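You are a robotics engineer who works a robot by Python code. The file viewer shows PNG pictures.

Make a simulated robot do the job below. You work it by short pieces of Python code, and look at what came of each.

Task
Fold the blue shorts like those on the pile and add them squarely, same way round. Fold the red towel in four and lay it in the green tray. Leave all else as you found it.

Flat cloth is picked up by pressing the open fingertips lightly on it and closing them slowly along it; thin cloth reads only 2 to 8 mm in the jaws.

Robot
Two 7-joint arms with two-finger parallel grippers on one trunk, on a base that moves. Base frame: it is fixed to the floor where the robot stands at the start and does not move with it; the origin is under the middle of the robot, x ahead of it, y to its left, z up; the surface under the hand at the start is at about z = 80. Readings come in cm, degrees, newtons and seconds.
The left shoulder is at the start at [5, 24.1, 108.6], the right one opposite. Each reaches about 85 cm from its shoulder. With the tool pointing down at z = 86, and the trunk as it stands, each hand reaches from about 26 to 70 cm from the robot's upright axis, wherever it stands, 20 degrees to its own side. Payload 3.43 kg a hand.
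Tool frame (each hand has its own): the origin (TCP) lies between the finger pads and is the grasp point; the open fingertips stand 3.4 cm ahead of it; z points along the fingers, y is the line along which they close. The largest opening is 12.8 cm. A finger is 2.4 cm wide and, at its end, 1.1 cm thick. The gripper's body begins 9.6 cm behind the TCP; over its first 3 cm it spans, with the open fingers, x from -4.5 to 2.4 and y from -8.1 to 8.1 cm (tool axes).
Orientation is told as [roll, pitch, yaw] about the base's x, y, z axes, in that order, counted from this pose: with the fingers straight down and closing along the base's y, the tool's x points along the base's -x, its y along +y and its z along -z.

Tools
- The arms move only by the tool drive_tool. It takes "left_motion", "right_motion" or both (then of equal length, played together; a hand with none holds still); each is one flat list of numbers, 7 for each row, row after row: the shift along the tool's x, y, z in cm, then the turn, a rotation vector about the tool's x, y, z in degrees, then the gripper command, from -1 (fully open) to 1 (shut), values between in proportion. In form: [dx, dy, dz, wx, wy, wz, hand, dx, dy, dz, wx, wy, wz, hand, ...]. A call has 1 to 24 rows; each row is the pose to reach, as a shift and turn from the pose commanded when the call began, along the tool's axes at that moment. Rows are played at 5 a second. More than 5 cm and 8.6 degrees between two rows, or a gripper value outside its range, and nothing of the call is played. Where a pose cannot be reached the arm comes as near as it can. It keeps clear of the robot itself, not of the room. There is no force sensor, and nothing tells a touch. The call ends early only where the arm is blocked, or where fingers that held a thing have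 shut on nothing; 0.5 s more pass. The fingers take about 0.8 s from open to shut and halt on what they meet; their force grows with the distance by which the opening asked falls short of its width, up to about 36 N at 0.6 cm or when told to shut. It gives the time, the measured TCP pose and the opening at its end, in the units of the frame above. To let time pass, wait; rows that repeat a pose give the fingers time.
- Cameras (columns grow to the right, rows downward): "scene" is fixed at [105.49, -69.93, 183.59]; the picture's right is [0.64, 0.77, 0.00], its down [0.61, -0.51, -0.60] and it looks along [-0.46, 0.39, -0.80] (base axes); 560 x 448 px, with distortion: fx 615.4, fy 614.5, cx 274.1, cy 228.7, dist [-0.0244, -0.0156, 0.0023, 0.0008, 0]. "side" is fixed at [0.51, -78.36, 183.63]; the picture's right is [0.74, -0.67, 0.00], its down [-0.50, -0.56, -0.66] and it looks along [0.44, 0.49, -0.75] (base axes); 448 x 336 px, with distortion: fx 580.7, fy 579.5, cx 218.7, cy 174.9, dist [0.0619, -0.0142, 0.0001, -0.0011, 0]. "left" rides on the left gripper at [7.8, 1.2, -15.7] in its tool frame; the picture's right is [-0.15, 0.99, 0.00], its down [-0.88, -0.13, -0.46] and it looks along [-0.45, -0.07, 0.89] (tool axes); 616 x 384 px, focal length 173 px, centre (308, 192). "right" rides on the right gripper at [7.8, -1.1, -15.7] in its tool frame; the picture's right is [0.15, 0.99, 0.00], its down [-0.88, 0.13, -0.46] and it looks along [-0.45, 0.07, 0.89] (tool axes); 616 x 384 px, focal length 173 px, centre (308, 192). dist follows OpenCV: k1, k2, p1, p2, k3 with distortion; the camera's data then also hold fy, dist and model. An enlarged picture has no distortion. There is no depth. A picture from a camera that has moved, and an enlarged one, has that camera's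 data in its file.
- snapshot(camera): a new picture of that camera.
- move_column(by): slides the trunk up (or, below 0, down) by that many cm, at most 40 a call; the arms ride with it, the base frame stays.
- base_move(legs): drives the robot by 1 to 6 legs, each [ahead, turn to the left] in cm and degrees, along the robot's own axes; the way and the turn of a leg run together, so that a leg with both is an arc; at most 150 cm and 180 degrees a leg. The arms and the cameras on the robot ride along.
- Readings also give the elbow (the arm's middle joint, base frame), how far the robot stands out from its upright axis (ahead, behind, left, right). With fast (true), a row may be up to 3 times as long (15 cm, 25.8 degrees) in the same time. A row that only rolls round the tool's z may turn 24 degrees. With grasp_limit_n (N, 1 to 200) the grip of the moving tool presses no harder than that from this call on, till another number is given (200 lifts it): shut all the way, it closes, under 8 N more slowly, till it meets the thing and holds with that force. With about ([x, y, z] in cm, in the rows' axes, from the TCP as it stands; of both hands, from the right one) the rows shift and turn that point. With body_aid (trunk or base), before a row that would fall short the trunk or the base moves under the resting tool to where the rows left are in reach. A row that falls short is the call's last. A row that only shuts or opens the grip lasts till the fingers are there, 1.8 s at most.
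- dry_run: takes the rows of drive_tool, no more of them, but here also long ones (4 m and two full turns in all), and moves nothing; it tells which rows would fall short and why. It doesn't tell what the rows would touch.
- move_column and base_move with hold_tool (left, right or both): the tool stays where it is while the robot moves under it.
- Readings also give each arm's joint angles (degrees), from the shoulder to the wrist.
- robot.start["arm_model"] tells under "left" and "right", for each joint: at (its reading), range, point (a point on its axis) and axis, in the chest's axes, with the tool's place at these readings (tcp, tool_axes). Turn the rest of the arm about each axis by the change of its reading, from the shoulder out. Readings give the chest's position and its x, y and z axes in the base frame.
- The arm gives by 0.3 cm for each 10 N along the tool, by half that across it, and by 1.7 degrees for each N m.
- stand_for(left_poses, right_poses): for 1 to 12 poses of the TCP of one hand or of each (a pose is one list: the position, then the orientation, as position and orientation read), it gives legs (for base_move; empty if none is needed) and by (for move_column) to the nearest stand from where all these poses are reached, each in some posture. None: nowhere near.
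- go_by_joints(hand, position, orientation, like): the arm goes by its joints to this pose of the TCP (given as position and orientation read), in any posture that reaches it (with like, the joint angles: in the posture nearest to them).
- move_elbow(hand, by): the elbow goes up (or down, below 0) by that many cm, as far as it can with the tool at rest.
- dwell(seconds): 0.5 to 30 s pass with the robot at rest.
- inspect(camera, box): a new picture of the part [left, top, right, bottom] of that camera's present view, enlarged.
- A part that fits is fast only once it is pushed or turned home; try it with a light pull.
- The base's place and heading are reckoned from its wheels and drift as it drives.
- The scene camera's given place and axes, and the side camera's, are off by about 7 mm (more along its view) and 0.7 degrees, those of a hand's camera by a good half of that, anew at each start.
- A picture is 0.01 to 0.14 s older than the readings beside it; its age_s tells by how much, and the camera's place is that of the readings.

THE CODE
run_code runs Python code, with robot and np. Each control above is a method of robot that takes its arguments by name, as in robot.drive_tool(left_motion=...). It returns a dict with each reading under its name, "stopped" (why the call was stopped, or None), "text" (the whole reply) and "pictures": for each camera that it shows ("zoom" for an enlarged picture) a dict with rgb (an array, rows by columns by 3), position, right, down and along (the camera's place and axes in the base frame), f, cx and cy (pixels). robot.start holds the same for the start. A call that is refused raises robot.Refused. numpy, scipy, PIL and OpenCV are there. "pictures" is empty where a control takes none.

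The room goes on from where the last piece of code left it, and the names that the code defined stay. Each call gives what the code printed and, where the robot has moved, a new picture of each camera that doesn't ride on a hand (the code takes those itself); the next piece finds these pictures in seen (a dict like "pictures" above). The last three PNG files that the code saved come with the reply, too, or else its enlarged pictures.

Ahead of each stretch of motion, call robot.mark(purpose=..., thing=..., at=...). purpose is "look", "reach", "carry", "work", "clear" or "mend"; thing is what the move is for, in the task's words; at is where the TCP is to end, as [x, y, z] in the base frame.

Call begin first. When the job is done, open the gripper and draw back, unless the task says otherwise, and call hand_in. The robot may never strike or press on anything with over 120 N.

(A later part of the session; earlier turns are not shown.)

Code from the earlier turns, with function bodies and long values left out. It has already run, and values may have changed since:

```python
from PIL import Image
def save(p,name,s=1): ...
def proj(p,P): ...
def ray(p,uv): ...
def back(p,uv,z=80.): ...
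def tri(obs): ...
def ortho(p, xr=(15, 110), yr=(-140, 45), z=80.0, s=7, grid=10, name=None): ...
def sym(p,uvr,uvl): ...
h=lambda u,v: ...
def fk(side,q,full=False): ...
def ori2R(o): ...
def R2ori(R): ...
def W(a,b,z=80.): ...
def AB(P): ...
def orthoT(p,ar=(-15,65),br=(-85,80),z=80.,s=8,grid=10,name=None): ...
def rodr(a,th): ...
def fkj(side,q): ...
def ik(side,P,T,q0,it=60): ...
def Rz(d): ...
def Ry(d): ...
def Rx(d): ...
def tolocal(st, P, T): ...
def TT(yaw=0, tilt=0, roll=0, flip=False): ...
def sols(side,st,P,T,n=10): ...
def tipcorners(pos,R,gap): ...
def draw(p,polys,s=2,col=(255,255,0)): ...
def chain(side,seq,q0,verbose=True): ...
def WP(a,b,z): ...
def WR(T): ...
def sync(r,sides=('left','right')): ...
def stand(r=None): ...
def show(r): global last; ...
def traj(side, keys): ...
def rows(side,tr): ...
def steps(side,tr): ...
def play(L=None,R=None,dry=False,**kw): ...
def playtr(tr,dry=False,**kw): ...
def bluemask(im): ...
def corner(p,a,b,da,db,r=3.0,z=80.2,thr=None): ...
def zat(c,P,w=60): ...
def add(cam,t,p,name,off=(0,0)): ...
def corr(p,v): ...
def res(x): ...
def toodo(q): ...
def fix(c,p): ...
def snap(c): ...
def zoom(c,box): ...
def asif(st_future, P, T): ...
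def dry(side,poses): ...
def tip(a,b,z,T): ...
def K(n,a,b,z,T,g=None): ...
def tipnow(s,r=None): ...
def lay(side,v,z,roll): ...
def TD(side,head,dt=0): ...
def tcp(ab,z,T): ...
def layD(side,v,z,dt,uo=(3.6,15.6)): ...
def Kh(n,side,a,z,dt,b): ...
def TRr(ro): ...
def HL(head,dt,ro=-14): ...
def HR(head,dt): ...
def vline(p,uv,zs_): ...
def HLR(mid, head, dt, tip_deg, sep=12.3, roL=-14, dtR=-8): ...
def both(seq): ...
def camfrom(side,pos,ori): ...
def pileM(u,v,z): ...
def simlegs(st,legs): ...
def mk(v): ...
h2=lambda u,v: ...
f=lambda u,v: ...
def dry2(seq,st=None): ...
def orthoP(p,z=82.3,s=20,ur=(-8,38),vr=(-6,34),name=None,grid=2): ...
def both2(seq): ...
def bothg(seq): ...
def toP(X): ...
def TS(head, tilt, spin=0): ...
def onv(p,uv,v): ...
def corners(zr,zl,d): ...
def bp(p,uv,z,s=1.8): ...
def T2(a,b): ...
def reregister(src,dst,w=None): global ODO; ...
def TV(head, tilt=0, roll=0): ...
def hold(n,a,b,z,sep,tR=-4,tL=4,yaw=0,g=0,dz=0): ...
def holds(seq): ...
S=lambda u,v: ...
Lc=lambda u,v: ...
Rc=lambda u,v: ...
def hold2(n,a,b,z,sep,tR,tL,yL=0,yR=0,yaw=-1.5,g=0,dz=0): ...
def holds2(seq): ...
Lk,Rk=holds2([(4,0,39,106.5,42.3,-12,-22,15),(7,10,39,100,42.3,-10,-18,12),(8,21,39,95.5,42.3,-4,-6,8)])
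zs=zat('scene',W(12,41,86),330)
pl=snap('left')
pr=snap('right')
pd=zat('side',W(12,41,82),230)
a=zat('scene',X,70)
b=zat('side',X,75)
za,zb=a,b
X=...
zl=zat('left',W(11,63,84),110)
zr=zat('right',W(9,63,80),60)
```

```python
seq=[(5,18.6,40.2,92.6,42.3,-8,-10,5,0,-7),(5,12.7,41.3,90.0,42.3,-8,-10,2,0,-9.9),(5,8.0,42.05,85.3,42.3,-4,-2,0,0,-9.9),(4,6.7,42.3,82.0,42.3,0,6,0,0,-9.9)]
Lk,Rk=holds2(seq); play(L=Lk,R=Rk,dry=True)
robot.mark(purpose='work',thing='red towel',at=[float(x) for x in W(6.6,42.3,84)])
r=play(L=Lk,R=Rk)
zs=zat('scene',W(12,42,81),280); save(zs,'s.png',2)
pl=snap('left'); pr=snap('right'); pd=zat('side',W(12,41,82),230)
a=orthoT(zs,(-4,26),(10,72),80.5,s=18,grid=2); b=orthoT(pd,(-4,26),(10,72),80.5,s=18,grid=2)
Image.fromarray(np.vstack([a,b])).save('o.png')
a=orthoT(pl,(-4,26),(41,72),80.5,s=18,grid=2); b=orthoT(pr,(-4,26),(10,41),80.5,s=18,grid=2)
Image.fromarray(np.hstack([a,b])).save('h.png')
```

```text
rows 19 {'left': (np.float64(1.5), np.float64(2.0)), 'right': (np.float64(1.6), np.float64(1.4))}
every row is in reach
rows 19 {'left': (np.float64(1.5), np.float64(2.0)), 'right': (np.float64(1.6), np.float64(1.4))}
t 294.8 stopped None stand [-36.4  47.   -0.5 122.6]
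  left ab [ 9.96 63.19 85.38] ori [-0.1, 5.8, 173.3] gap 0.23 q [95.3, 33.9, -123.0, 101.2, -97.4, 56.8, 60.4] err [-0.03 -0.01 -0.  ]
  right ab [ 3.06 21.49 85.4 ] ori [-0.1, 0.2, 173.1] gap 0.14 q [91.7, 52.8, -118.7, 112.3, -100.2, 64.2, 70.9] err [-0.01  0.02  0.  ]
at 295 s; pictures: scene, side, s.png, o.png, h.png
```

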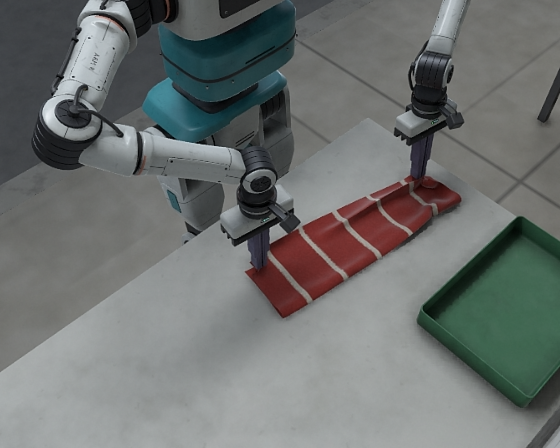

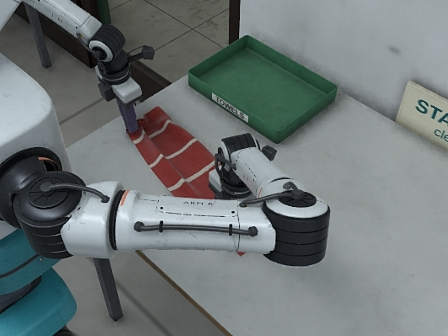

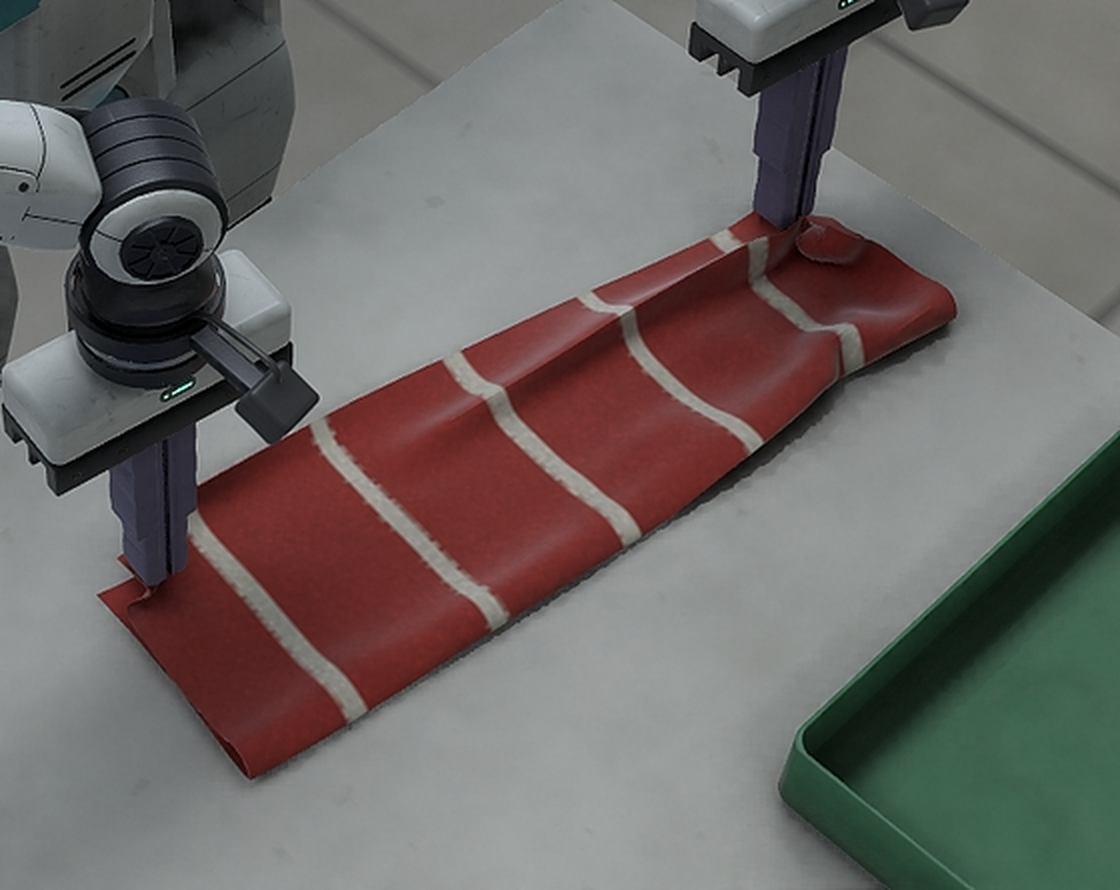

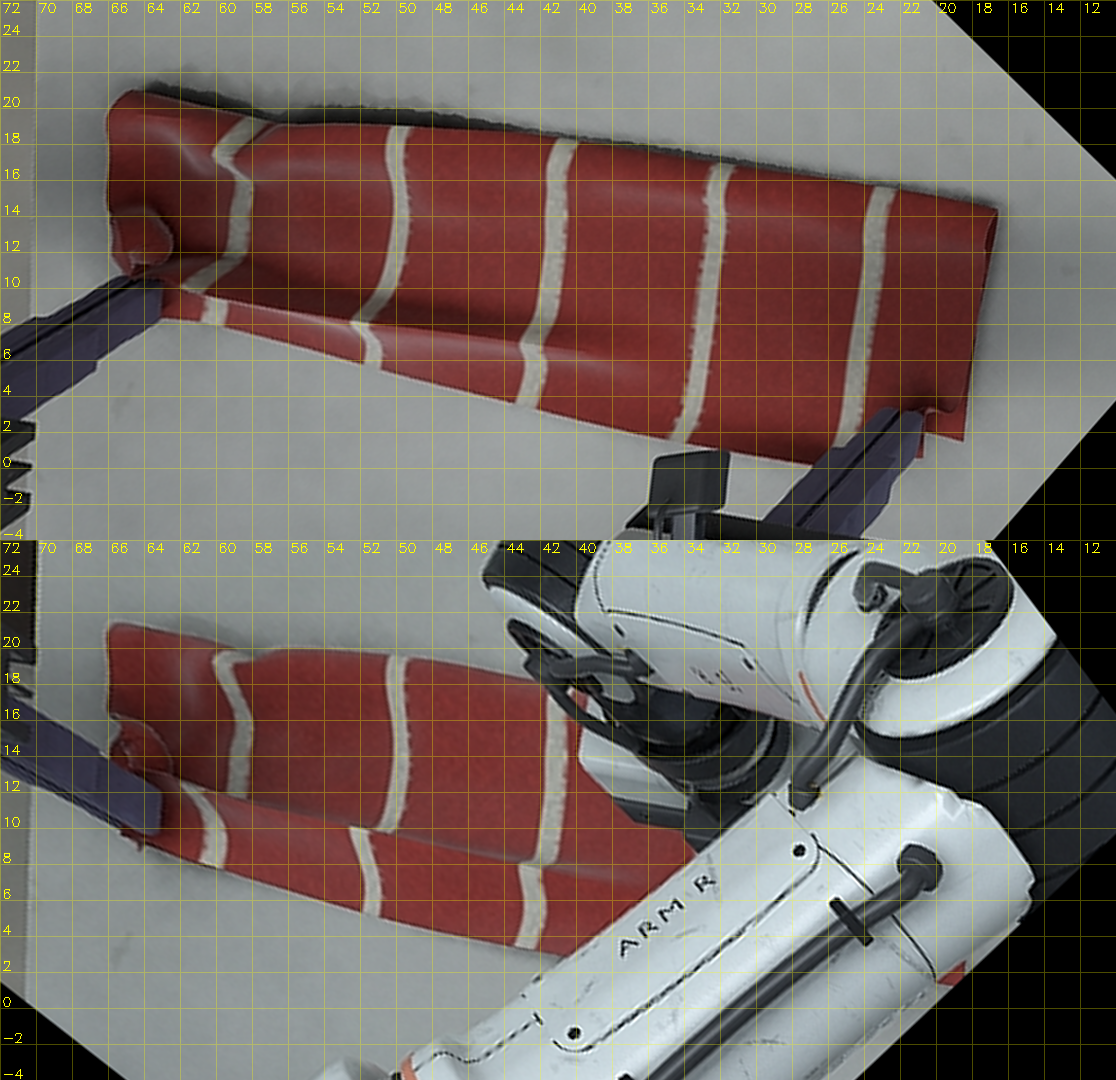

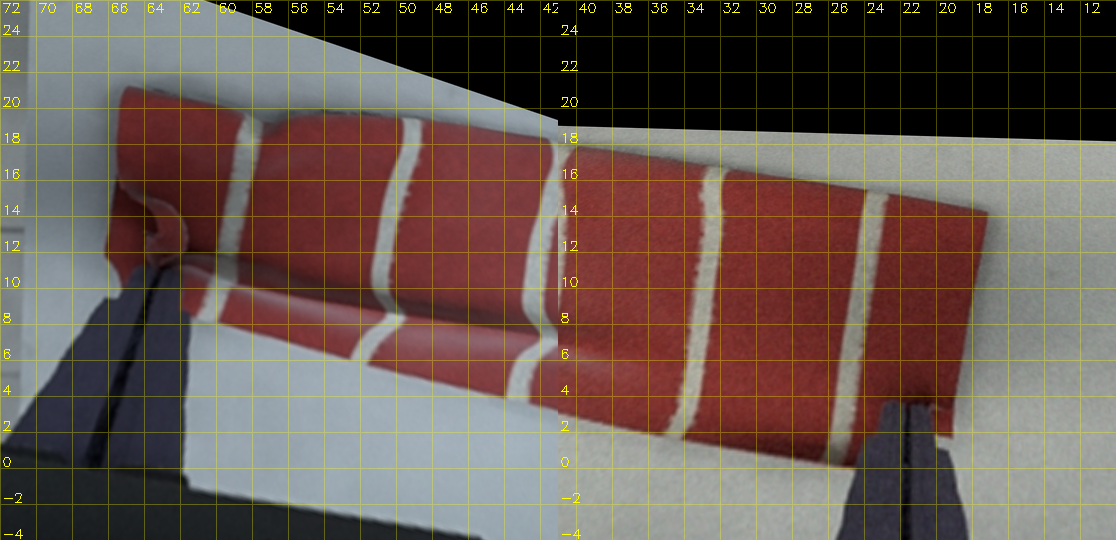

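```python
a=zat('left',W(14,62,81),200); save(a,'l.png',1.8)
b=zat('scene',W(14,63,81),75); save(b,'s.png',1.8)
c=zat('side',W(14,62,81),80); save(c,'d.png',2.2)
```

```text
at 295 s; pictures: l.png, s.png, d.png
```

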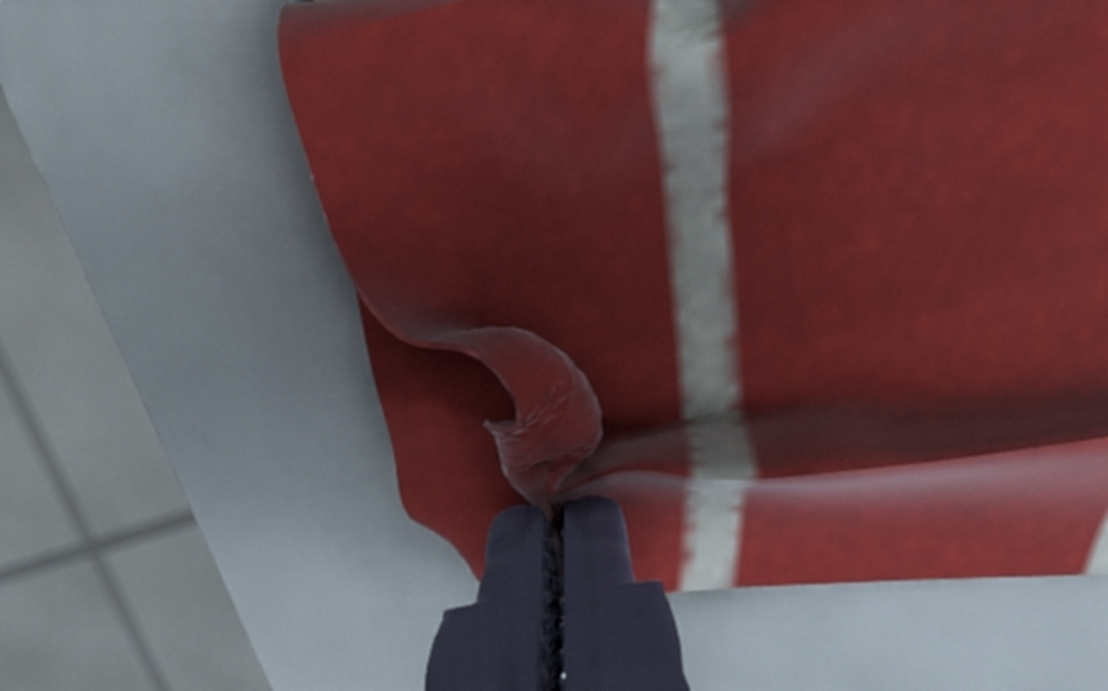

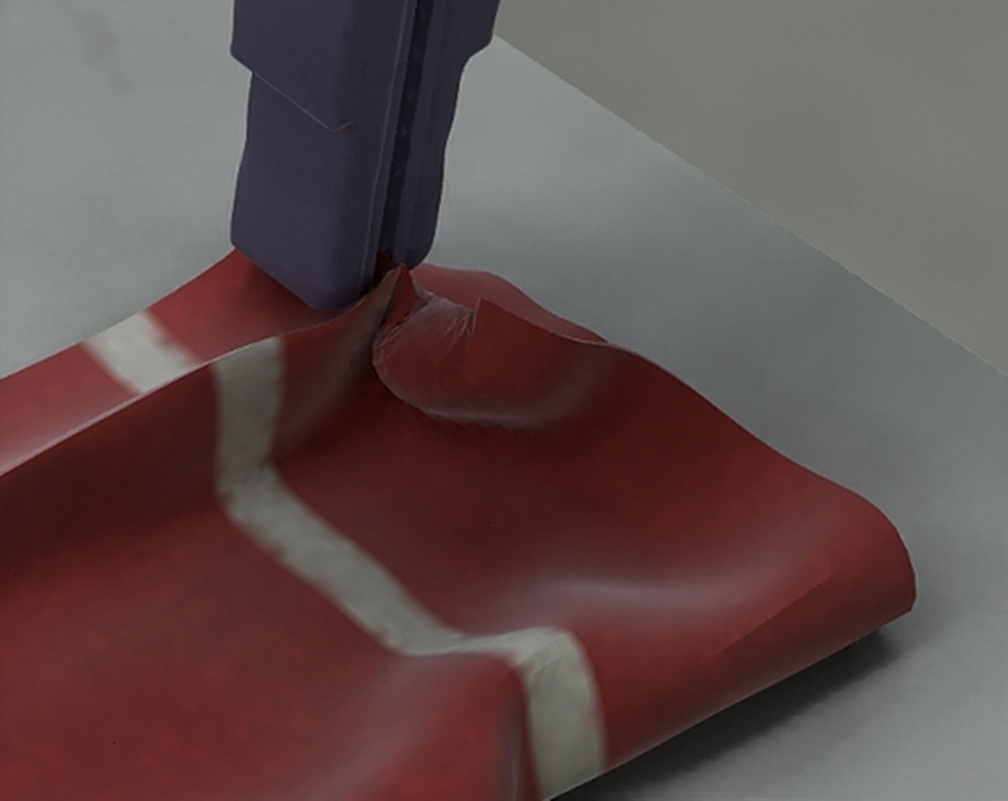

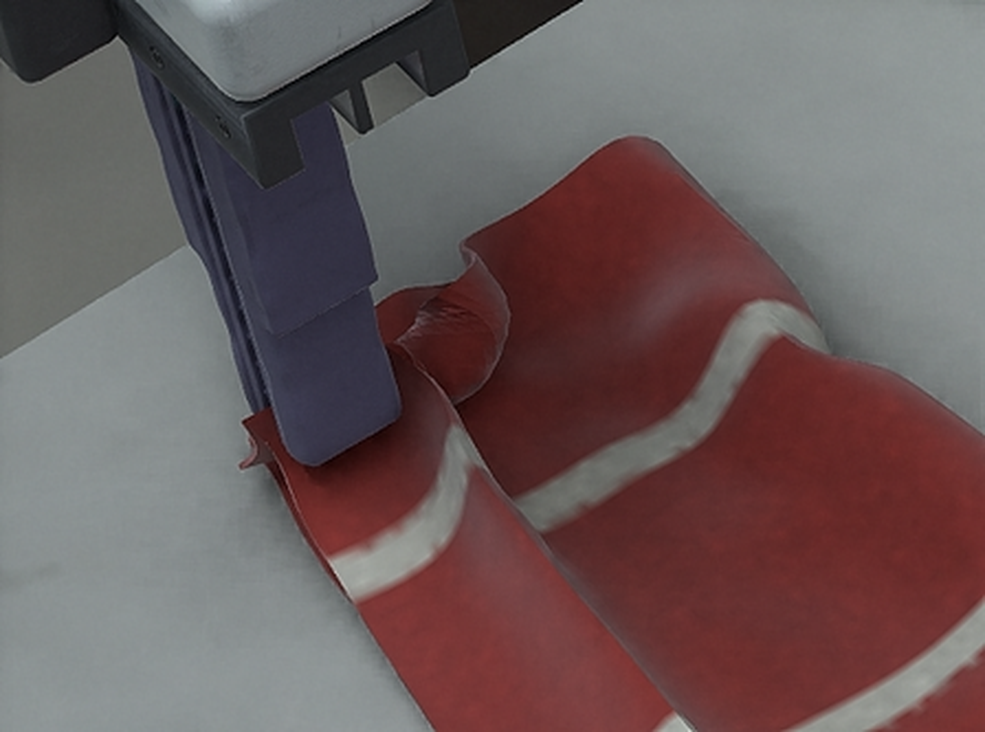

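```python
seq=[(5,13.8,41.1,89.6,42.3,-8,-10,3,-8,-9.5),(5,9.3,41.9,85.0,42.3,-4,-4,2,-12,-9.4),(4,7.9,42.15,81.2,42.3,0,3,0,-12,-9.4)]
Lk,Rk=holds2(seq)
r=play(L=Lk,R=Rk)
zs=zat('scene',W(12,42,81),280); save(zs,'s.png',2)
pl=snap('left'); pr=snap('right'); pd=zat('side',W(12,41,82),230)
a=orthoT(zs,(-4,26),(10,72),80.5,s=18,grid=2); b=orthoT(pd,(-4,26),(10,72),80.5,s=18,grid=2)
c=orthoT(pl,(-4,26),(41,72),80.5,s=18,grid=2); d=orthoT(pr,(-4,26),(10,41),80.5,s=18,grid=2)
Image.fromarray(np.vstack([a,np.hstack([c,d])])).save('o.png')
```

```text
rows 14 {'left': (np.float64(3.7), np.float64(3.3)), 'right': (np.float64(3.6), np.float64(2.2))}
t 298.3 stopped None stand [-36.4  47.   -0.5 122.7]
  left ab [11.14 63.04 84.57] ori [-0.1, 3.0, 173.5] gap 0.23 q [94.2, 31.0, -123.2, 94.6, -91.6, 57.1, 54.9] err [-0.03 -0.   -0.03]
  right ab [ 4.44 21.24 84.65] ori [-0.3, 0.0, 161.7] gap 0.14 q [91.9, 50.8, -120.2, 108.3, -98.5, 62.2, 79.9] err [-0.01 -0.05  0.05]
at 298 s; pictures: scene, side, s.png, o.png
```

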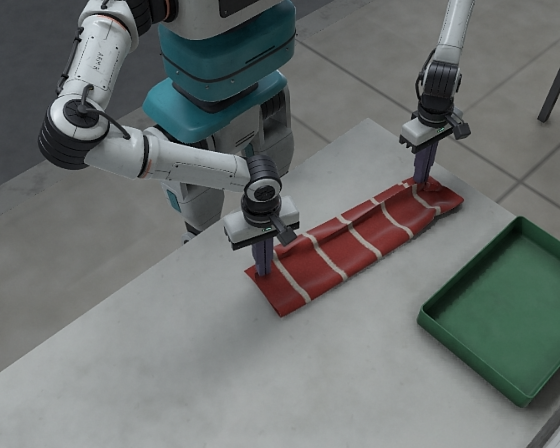

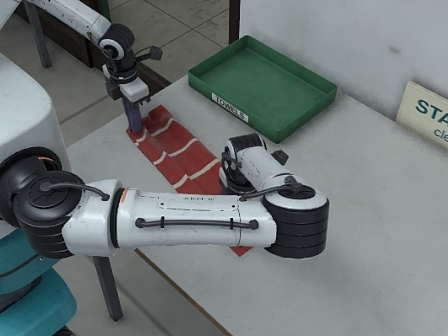

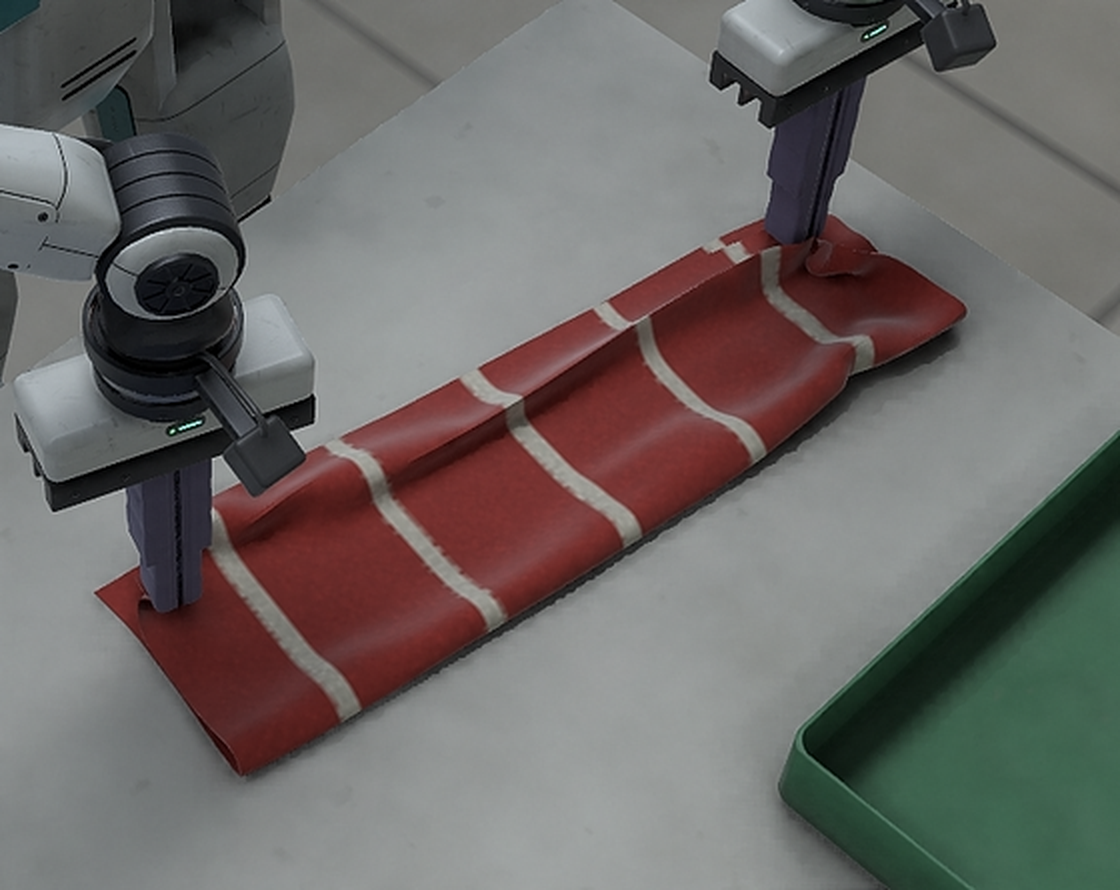

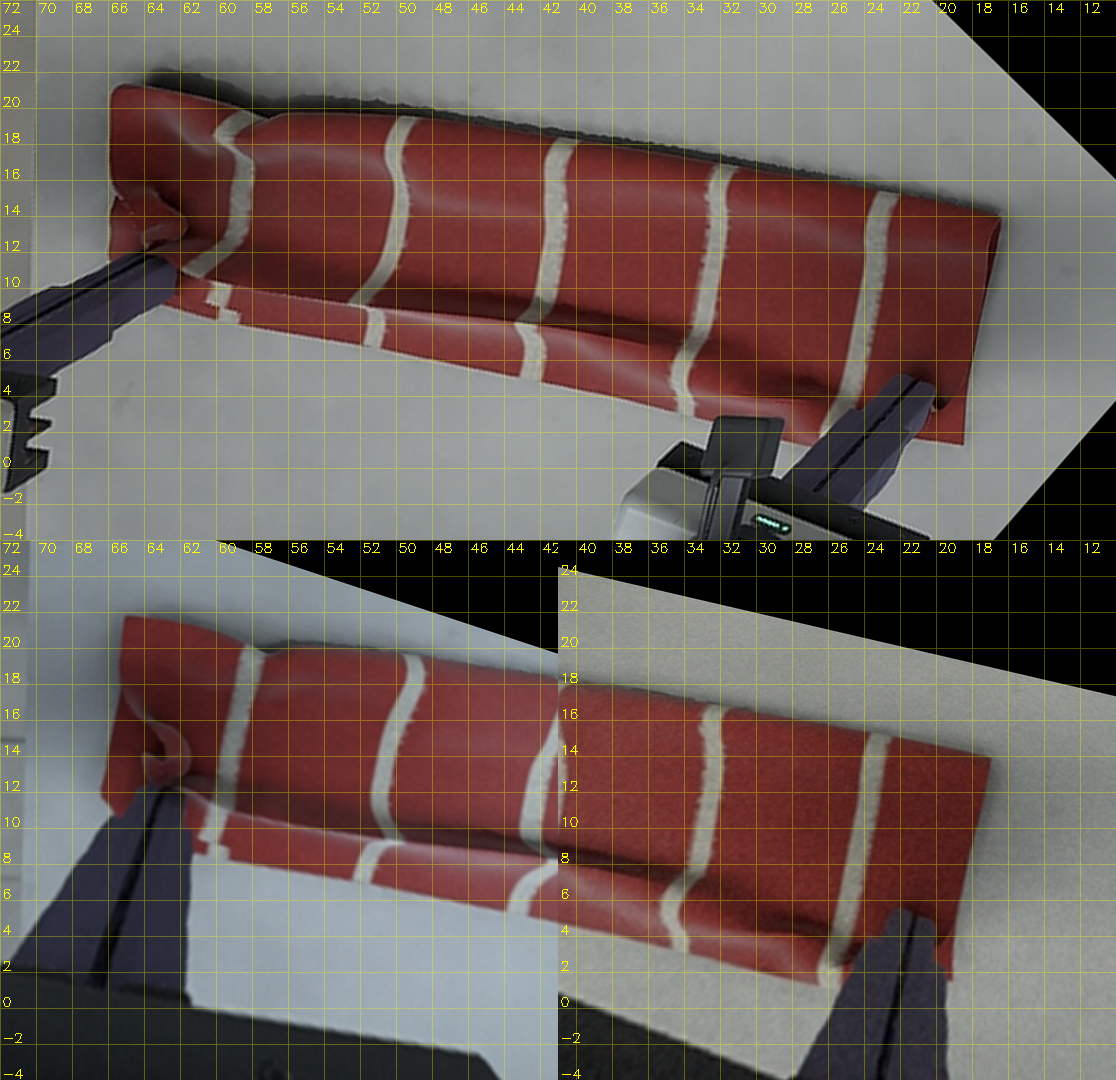

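```python
seq=[(5,11.5,41.5,89.5,42.3,-4,-2,2,-8,-9.5),(5,18.6,40.3,95.0,42.3,-6,-4,6,-4,-9.5),(5,22.3,39.7,92.3,42.3,-6,0,6,-4,-9.5)]
Lk,Rk=holds2(seq); play(L=Lk,R=Rk,dry=True)
robot.mark(purpose='mend',thing='red towel',at=[float(x) for x in W(22.3,39.7,95.7)])
r=play(L=Lk,R=Rk)
zs=zat('scene',W(14,42,84),280); save(zs,'s.png',2)
pl=snap('left'); pr=snap('right'); pd=zat('side',W(12,41,82),230)
a=orthoT(zs,(-4,26),(10,72),80.1,s=18,grid=2); b=orthoT(pd,(-4,26),(10,72),80.1,s=18,grid=2)
Image.fromarray(np.vstack([a,b])).save('o.png')
```

```text
rows 15 {'left': (np.float64(2.2), np.float64(1.1)), 'right': (np.float64(2.2), np.float64(1.1))}
every row is in reach
rows 15 {'left': (np.float64(2.2), np.float64(1.1)), 'right': (np.float64(2.2), np.float64(1.1))}
t 301.9 stopped None stand [-36.4  47.   -0.5 122.8]
  left ab [25.81 60.59 95.72] ori [0.2, 0.1, 179.4] gap 0.23 q [94.4, 10.7, -111.4, 44.3, -71.9, 78.9, 28.0] err [0.01 0.03 0.02]
  right ab [19.15 18.72 95.63] ori [-0.1, -6.0, 169.7] gap 0.14 q [96.3, 34.8, -109.6, 65.0, -74.3, 82.4, 40.1] err [-0.01 -0.03 -0.05]
at 302 s; pictures: scene, side, s.png, o.png
```

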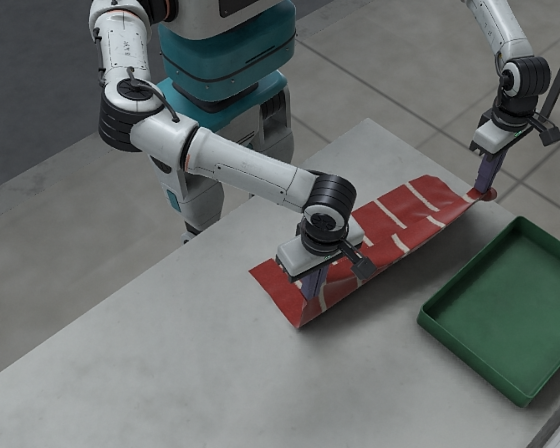

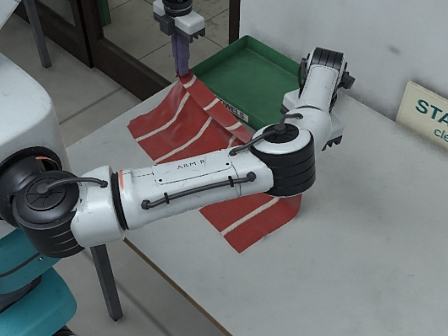

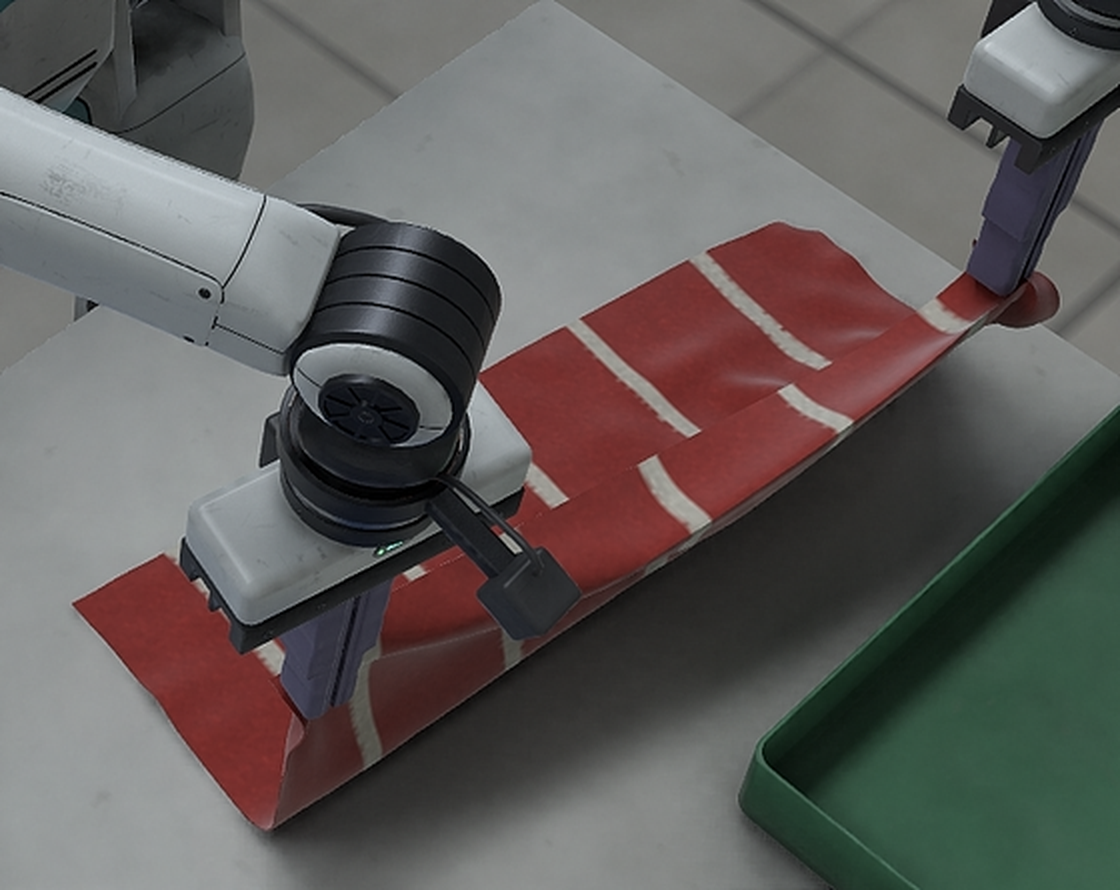

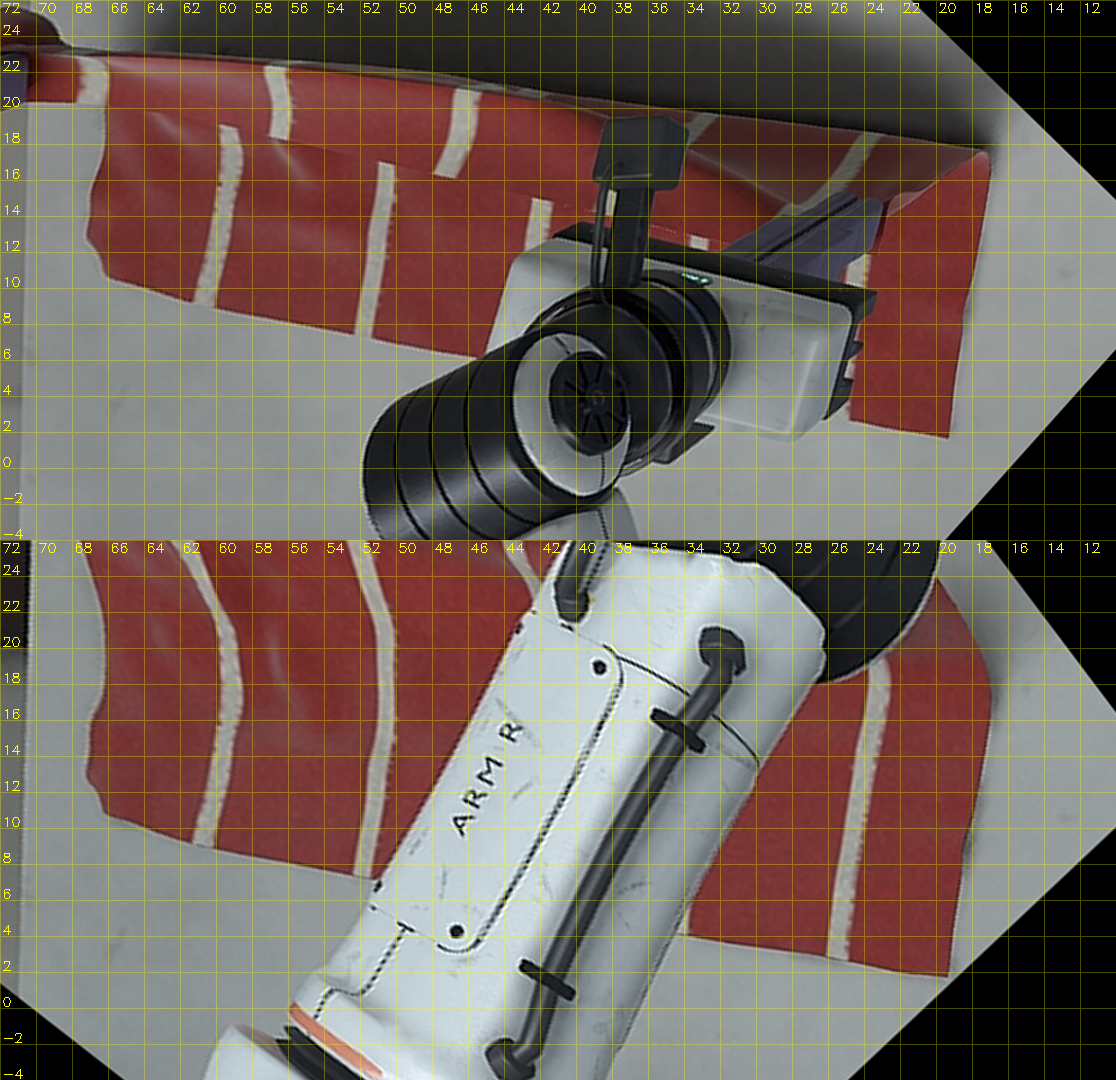

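```python
seq=[(4,17.2,41.2,91.6,42.3,-8,-8,4,-6,-10),(4,12.4,42.2,89.2,42.3,-8,-10,3,-8,-10.2),(4,9.3,42.75,85.2,42.3,-4,-4,2,-8,-10.2),(4,8.3,42.9,81.2,42.3,0,3,0,-8,-10.2)]
Lk,Rk=holds2(seq)
robot.mark(purpose='work',thing='red towel',at=[float(x) for x in W(8.3,42.9,83.6)])
r=play(L=Lk,R=Rk)
def views(ar=(-4,26),br=(10,72),z=80.5,c=(14,43),w=280):
    global zs,pl,pr,pd
    zs=zat('scene',W(*c,81),w); save(zs,'s.png',2)
    pl=snap('left'); pr=snap('right'); pd=zat('side',W(*c,82),230); m=(br[0]+br[1])/2
    a=orthoT(zs,ar,br,z,s=18,grid=2); c_=orthoT(pl,ar,(m,br[1]),z,s=18,grid=2); d=orthoT(pr,ar,(br[0],m),z,s=18,grid=2)
    Image.fromarray(np.vstack([a,np.hstack([c_,d])])).save('o.png')
views()
```

```text
rows 16 {'left': (np.float64(1.4), np.float64(2.1)), 'right': (np.float64(1.4), np.float64(1.0))}
t 306.1 stopped None stand [-36.4  47.   -0.5 122.6]
  left ab [11.89 63.76 84.61] ori [0.3, 2.9, 172.9] gap 0.23 q [93.5, 32.0, -121.9, 93.0, -90.8, 57.8, 51.5] err [0.02 0.02 0.01]
  right ab [ 4.55 22.12 84.69] ori [0.0, 0.0, 164.9] gap 0.14 q [91.9, 49.2, -120.0, 108.2, -98.3, 62.6, 78.1] err [-0.    0.04  0.09]
at 306 s; pictures: scene, side, s.png, o.png
```

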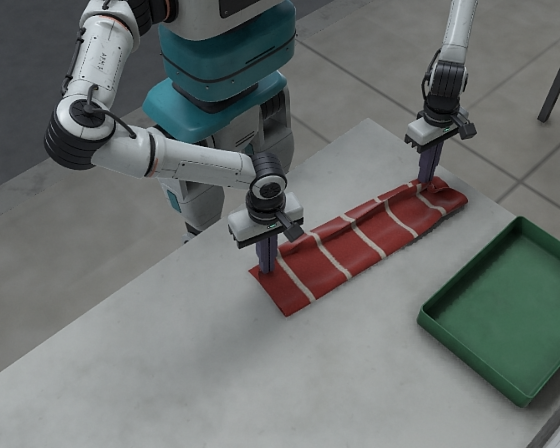

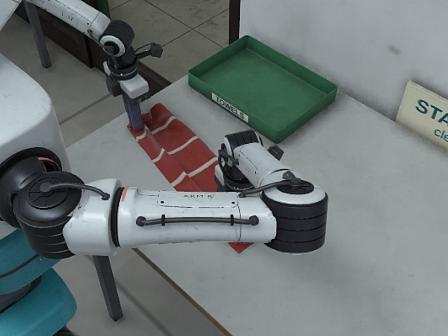

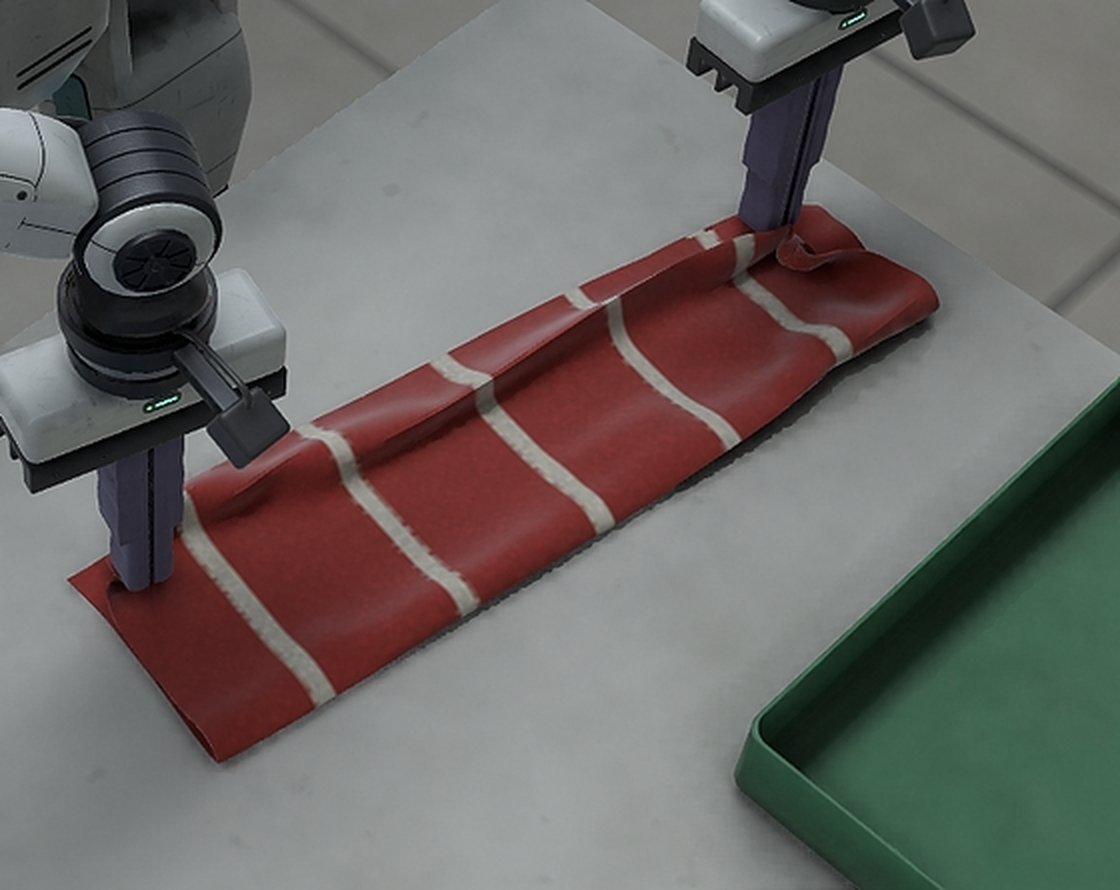

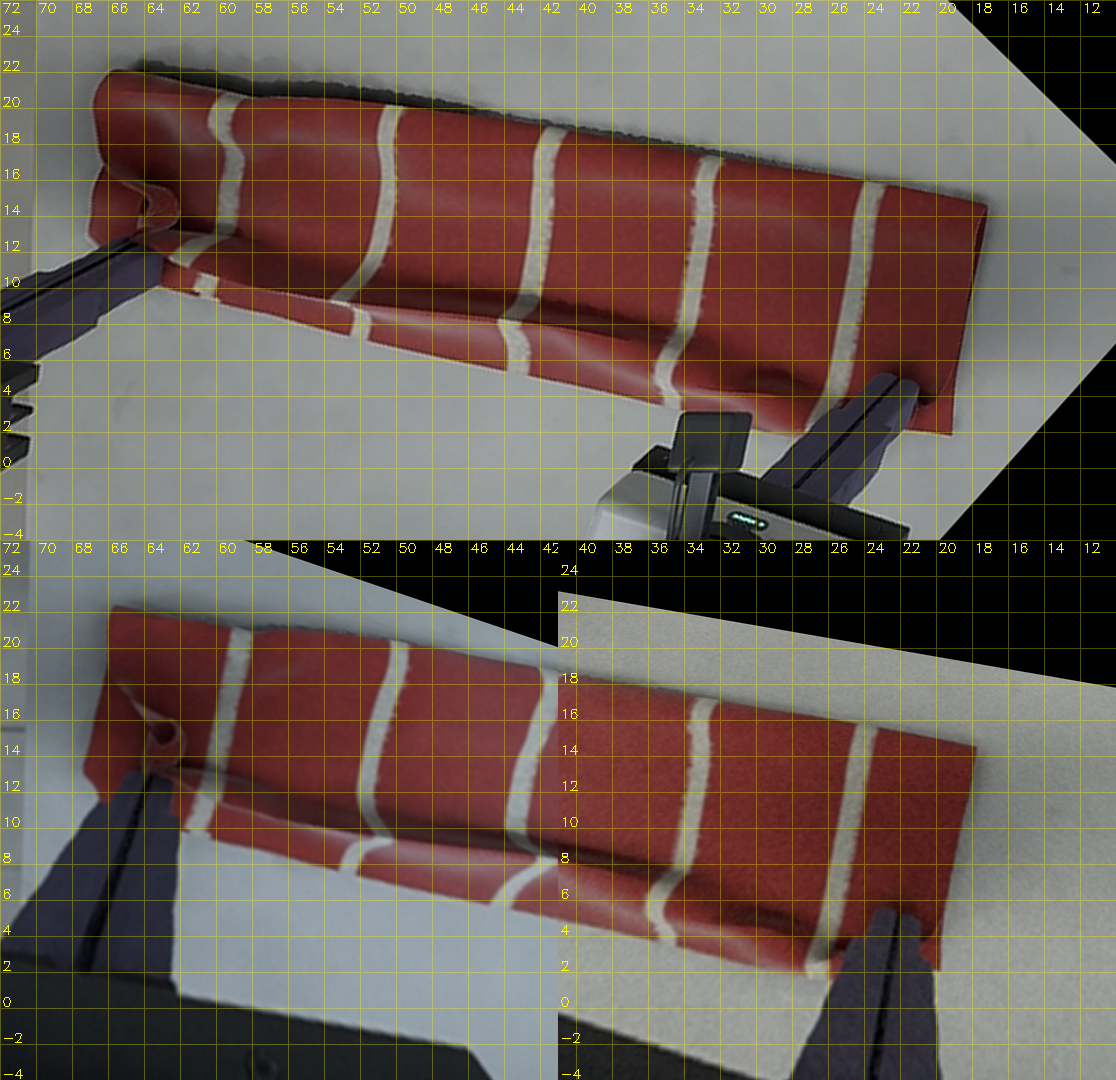

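```python
def mid(x): return 5.9+x*.984, 43.35-x*.177
seq=[(4,*mid(6),89.5,42.3,-4,-2,2,-6,-10.2),(4,*mid(13.3),94.8,42.3,-6,-4,6,-4,-10.2),(3,*mid(16),91.6,42.3,-6,0,6,-4,-10.2),
     (4,*mid(11.2),87.6,42.3,-6,-4,4,-6,-10.2),(3,*mid(7.6),84.6,42.3,-4,-2,2,-6,-10.2),(3,*mid(5.0),82.6,42.3,-2,0,0,-6,-10.2),(3,*mid(2.4),81.3,42.3,0,3,0,-6,-10.2)]
Lk,Rk=holds2(seq); play(L=Lk,R=Rk,dry=True)
robot.mark(purpose='mend',thing='red towel',at=[float(x) for x in W(*mid(2.4),84.7)])
r=play(L=Lk,R=Rk)
views()
```

```text
rows 24 {'left': (np.float64(2.7), np.float64(1.3)), 'right': (np.float64(2.7), np.float64(1.1))}
every row is in reach
rows 24 {'left': (np.float64(2.7), np.float64(1.3)), 'right': (np.float64(2.7), np.float64(1.1))}
t 311.5 stopped None stand [-36.4  47.   -0.5 122.7]
  left ab [11.8  63.76 84.71] ori [0.1, 2.8, 172.9] gap 0.23 q [93.9, 31.7, -122.7, 93.2, -90.5, 57.5, 51.9] err [-0.03 -0.01  0.01]
  right ab [ 4.53 22.08 84.68] ori [-0.1, -0.3, 166.9] gap 0.14 q [91.9, 49.2, -120.2, 107.9, -97.9, 62.4, 75.7] err [ 0.02 -0.03 -0.02]
at 311 s; pictures: scene, side, s.png, o.png
```

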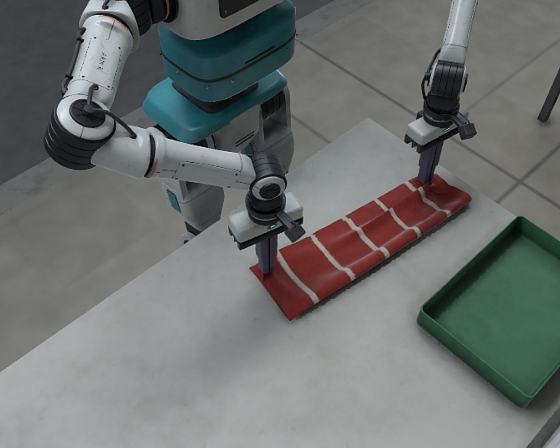

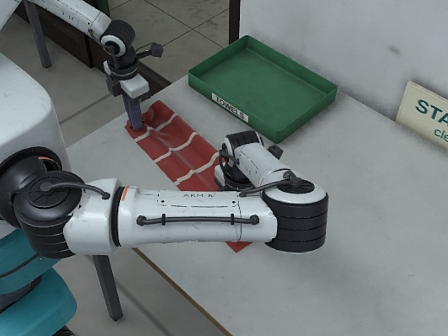

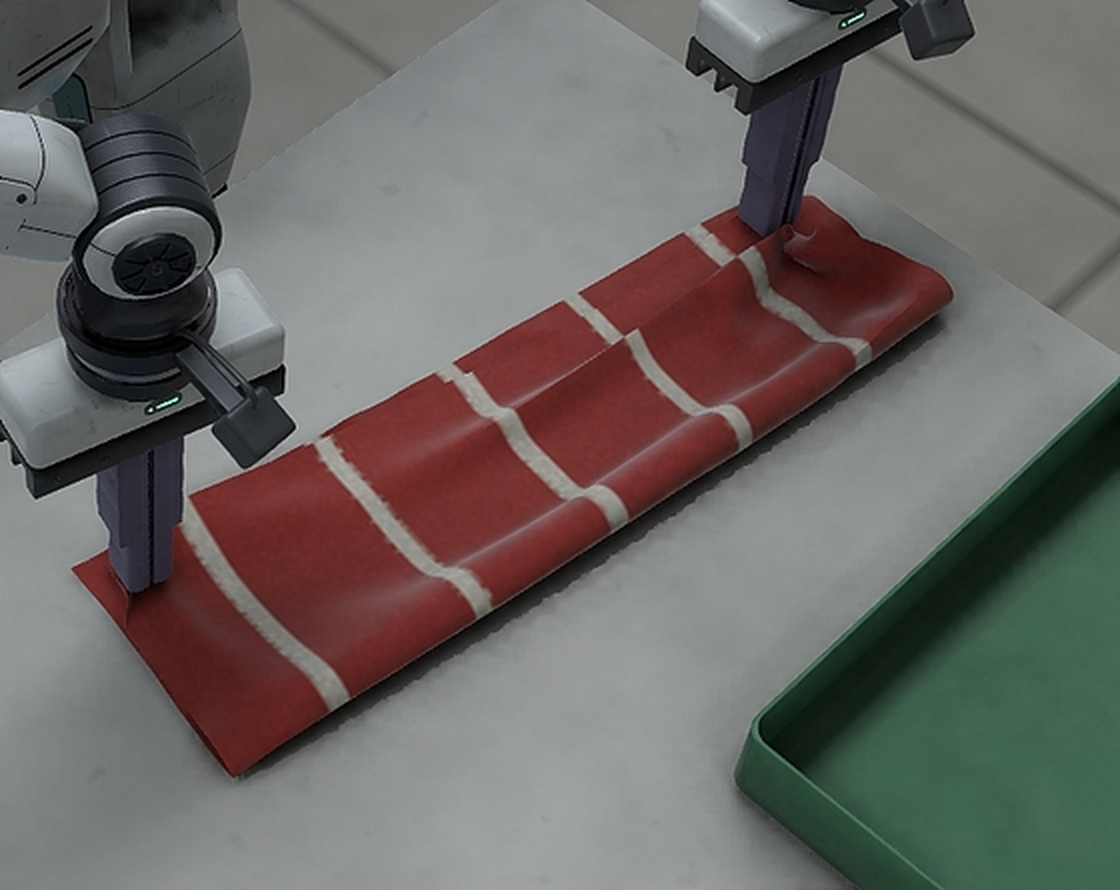

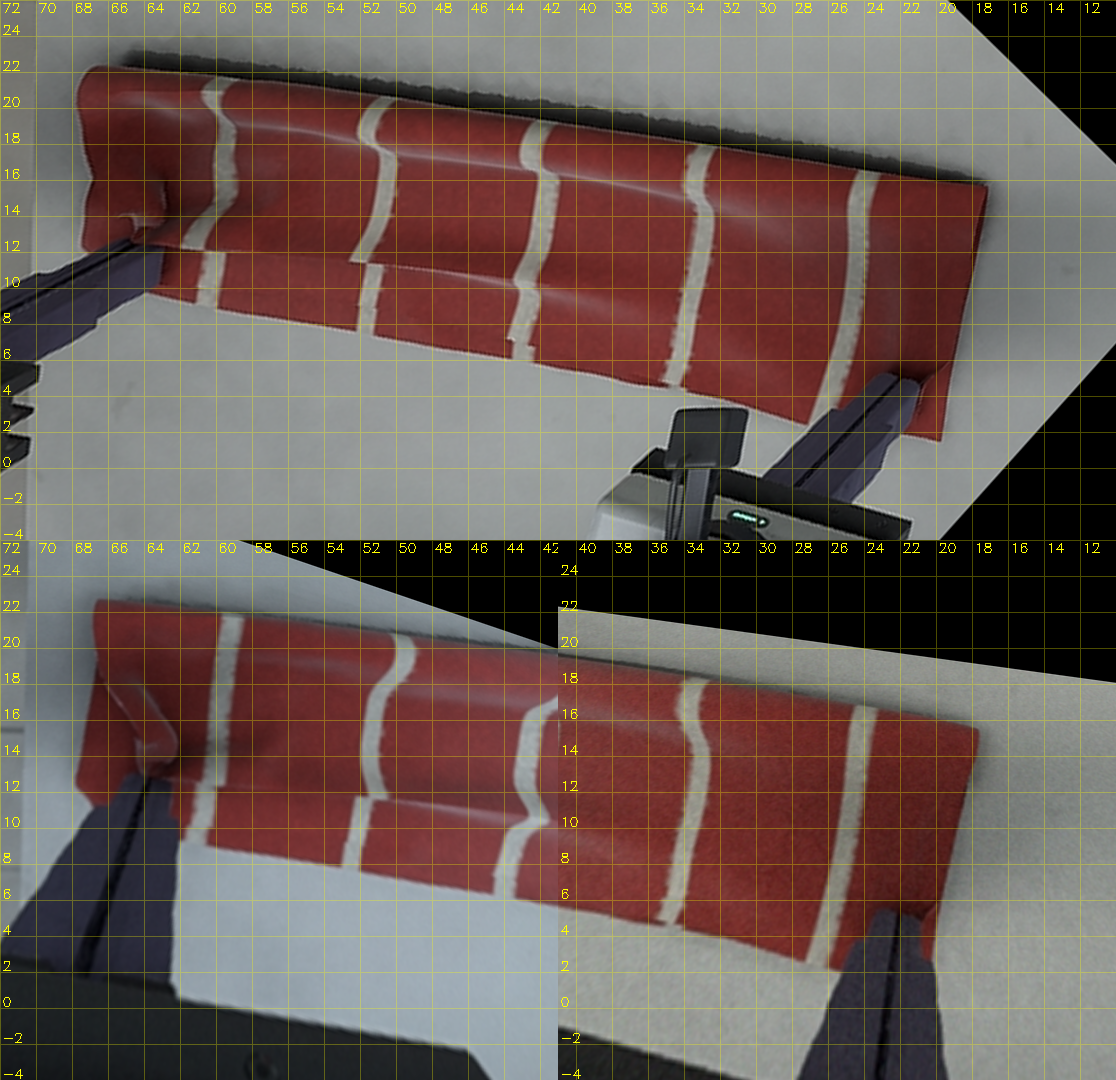

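```python
c=zat('side',W(12,54,81),120); save(c,'d.png',2.4)
b=zat('scene',W(13,54,81),130); save(b,'s.png',1.8)
```

```text
at 311 s; pictures: d.png, s.png
```

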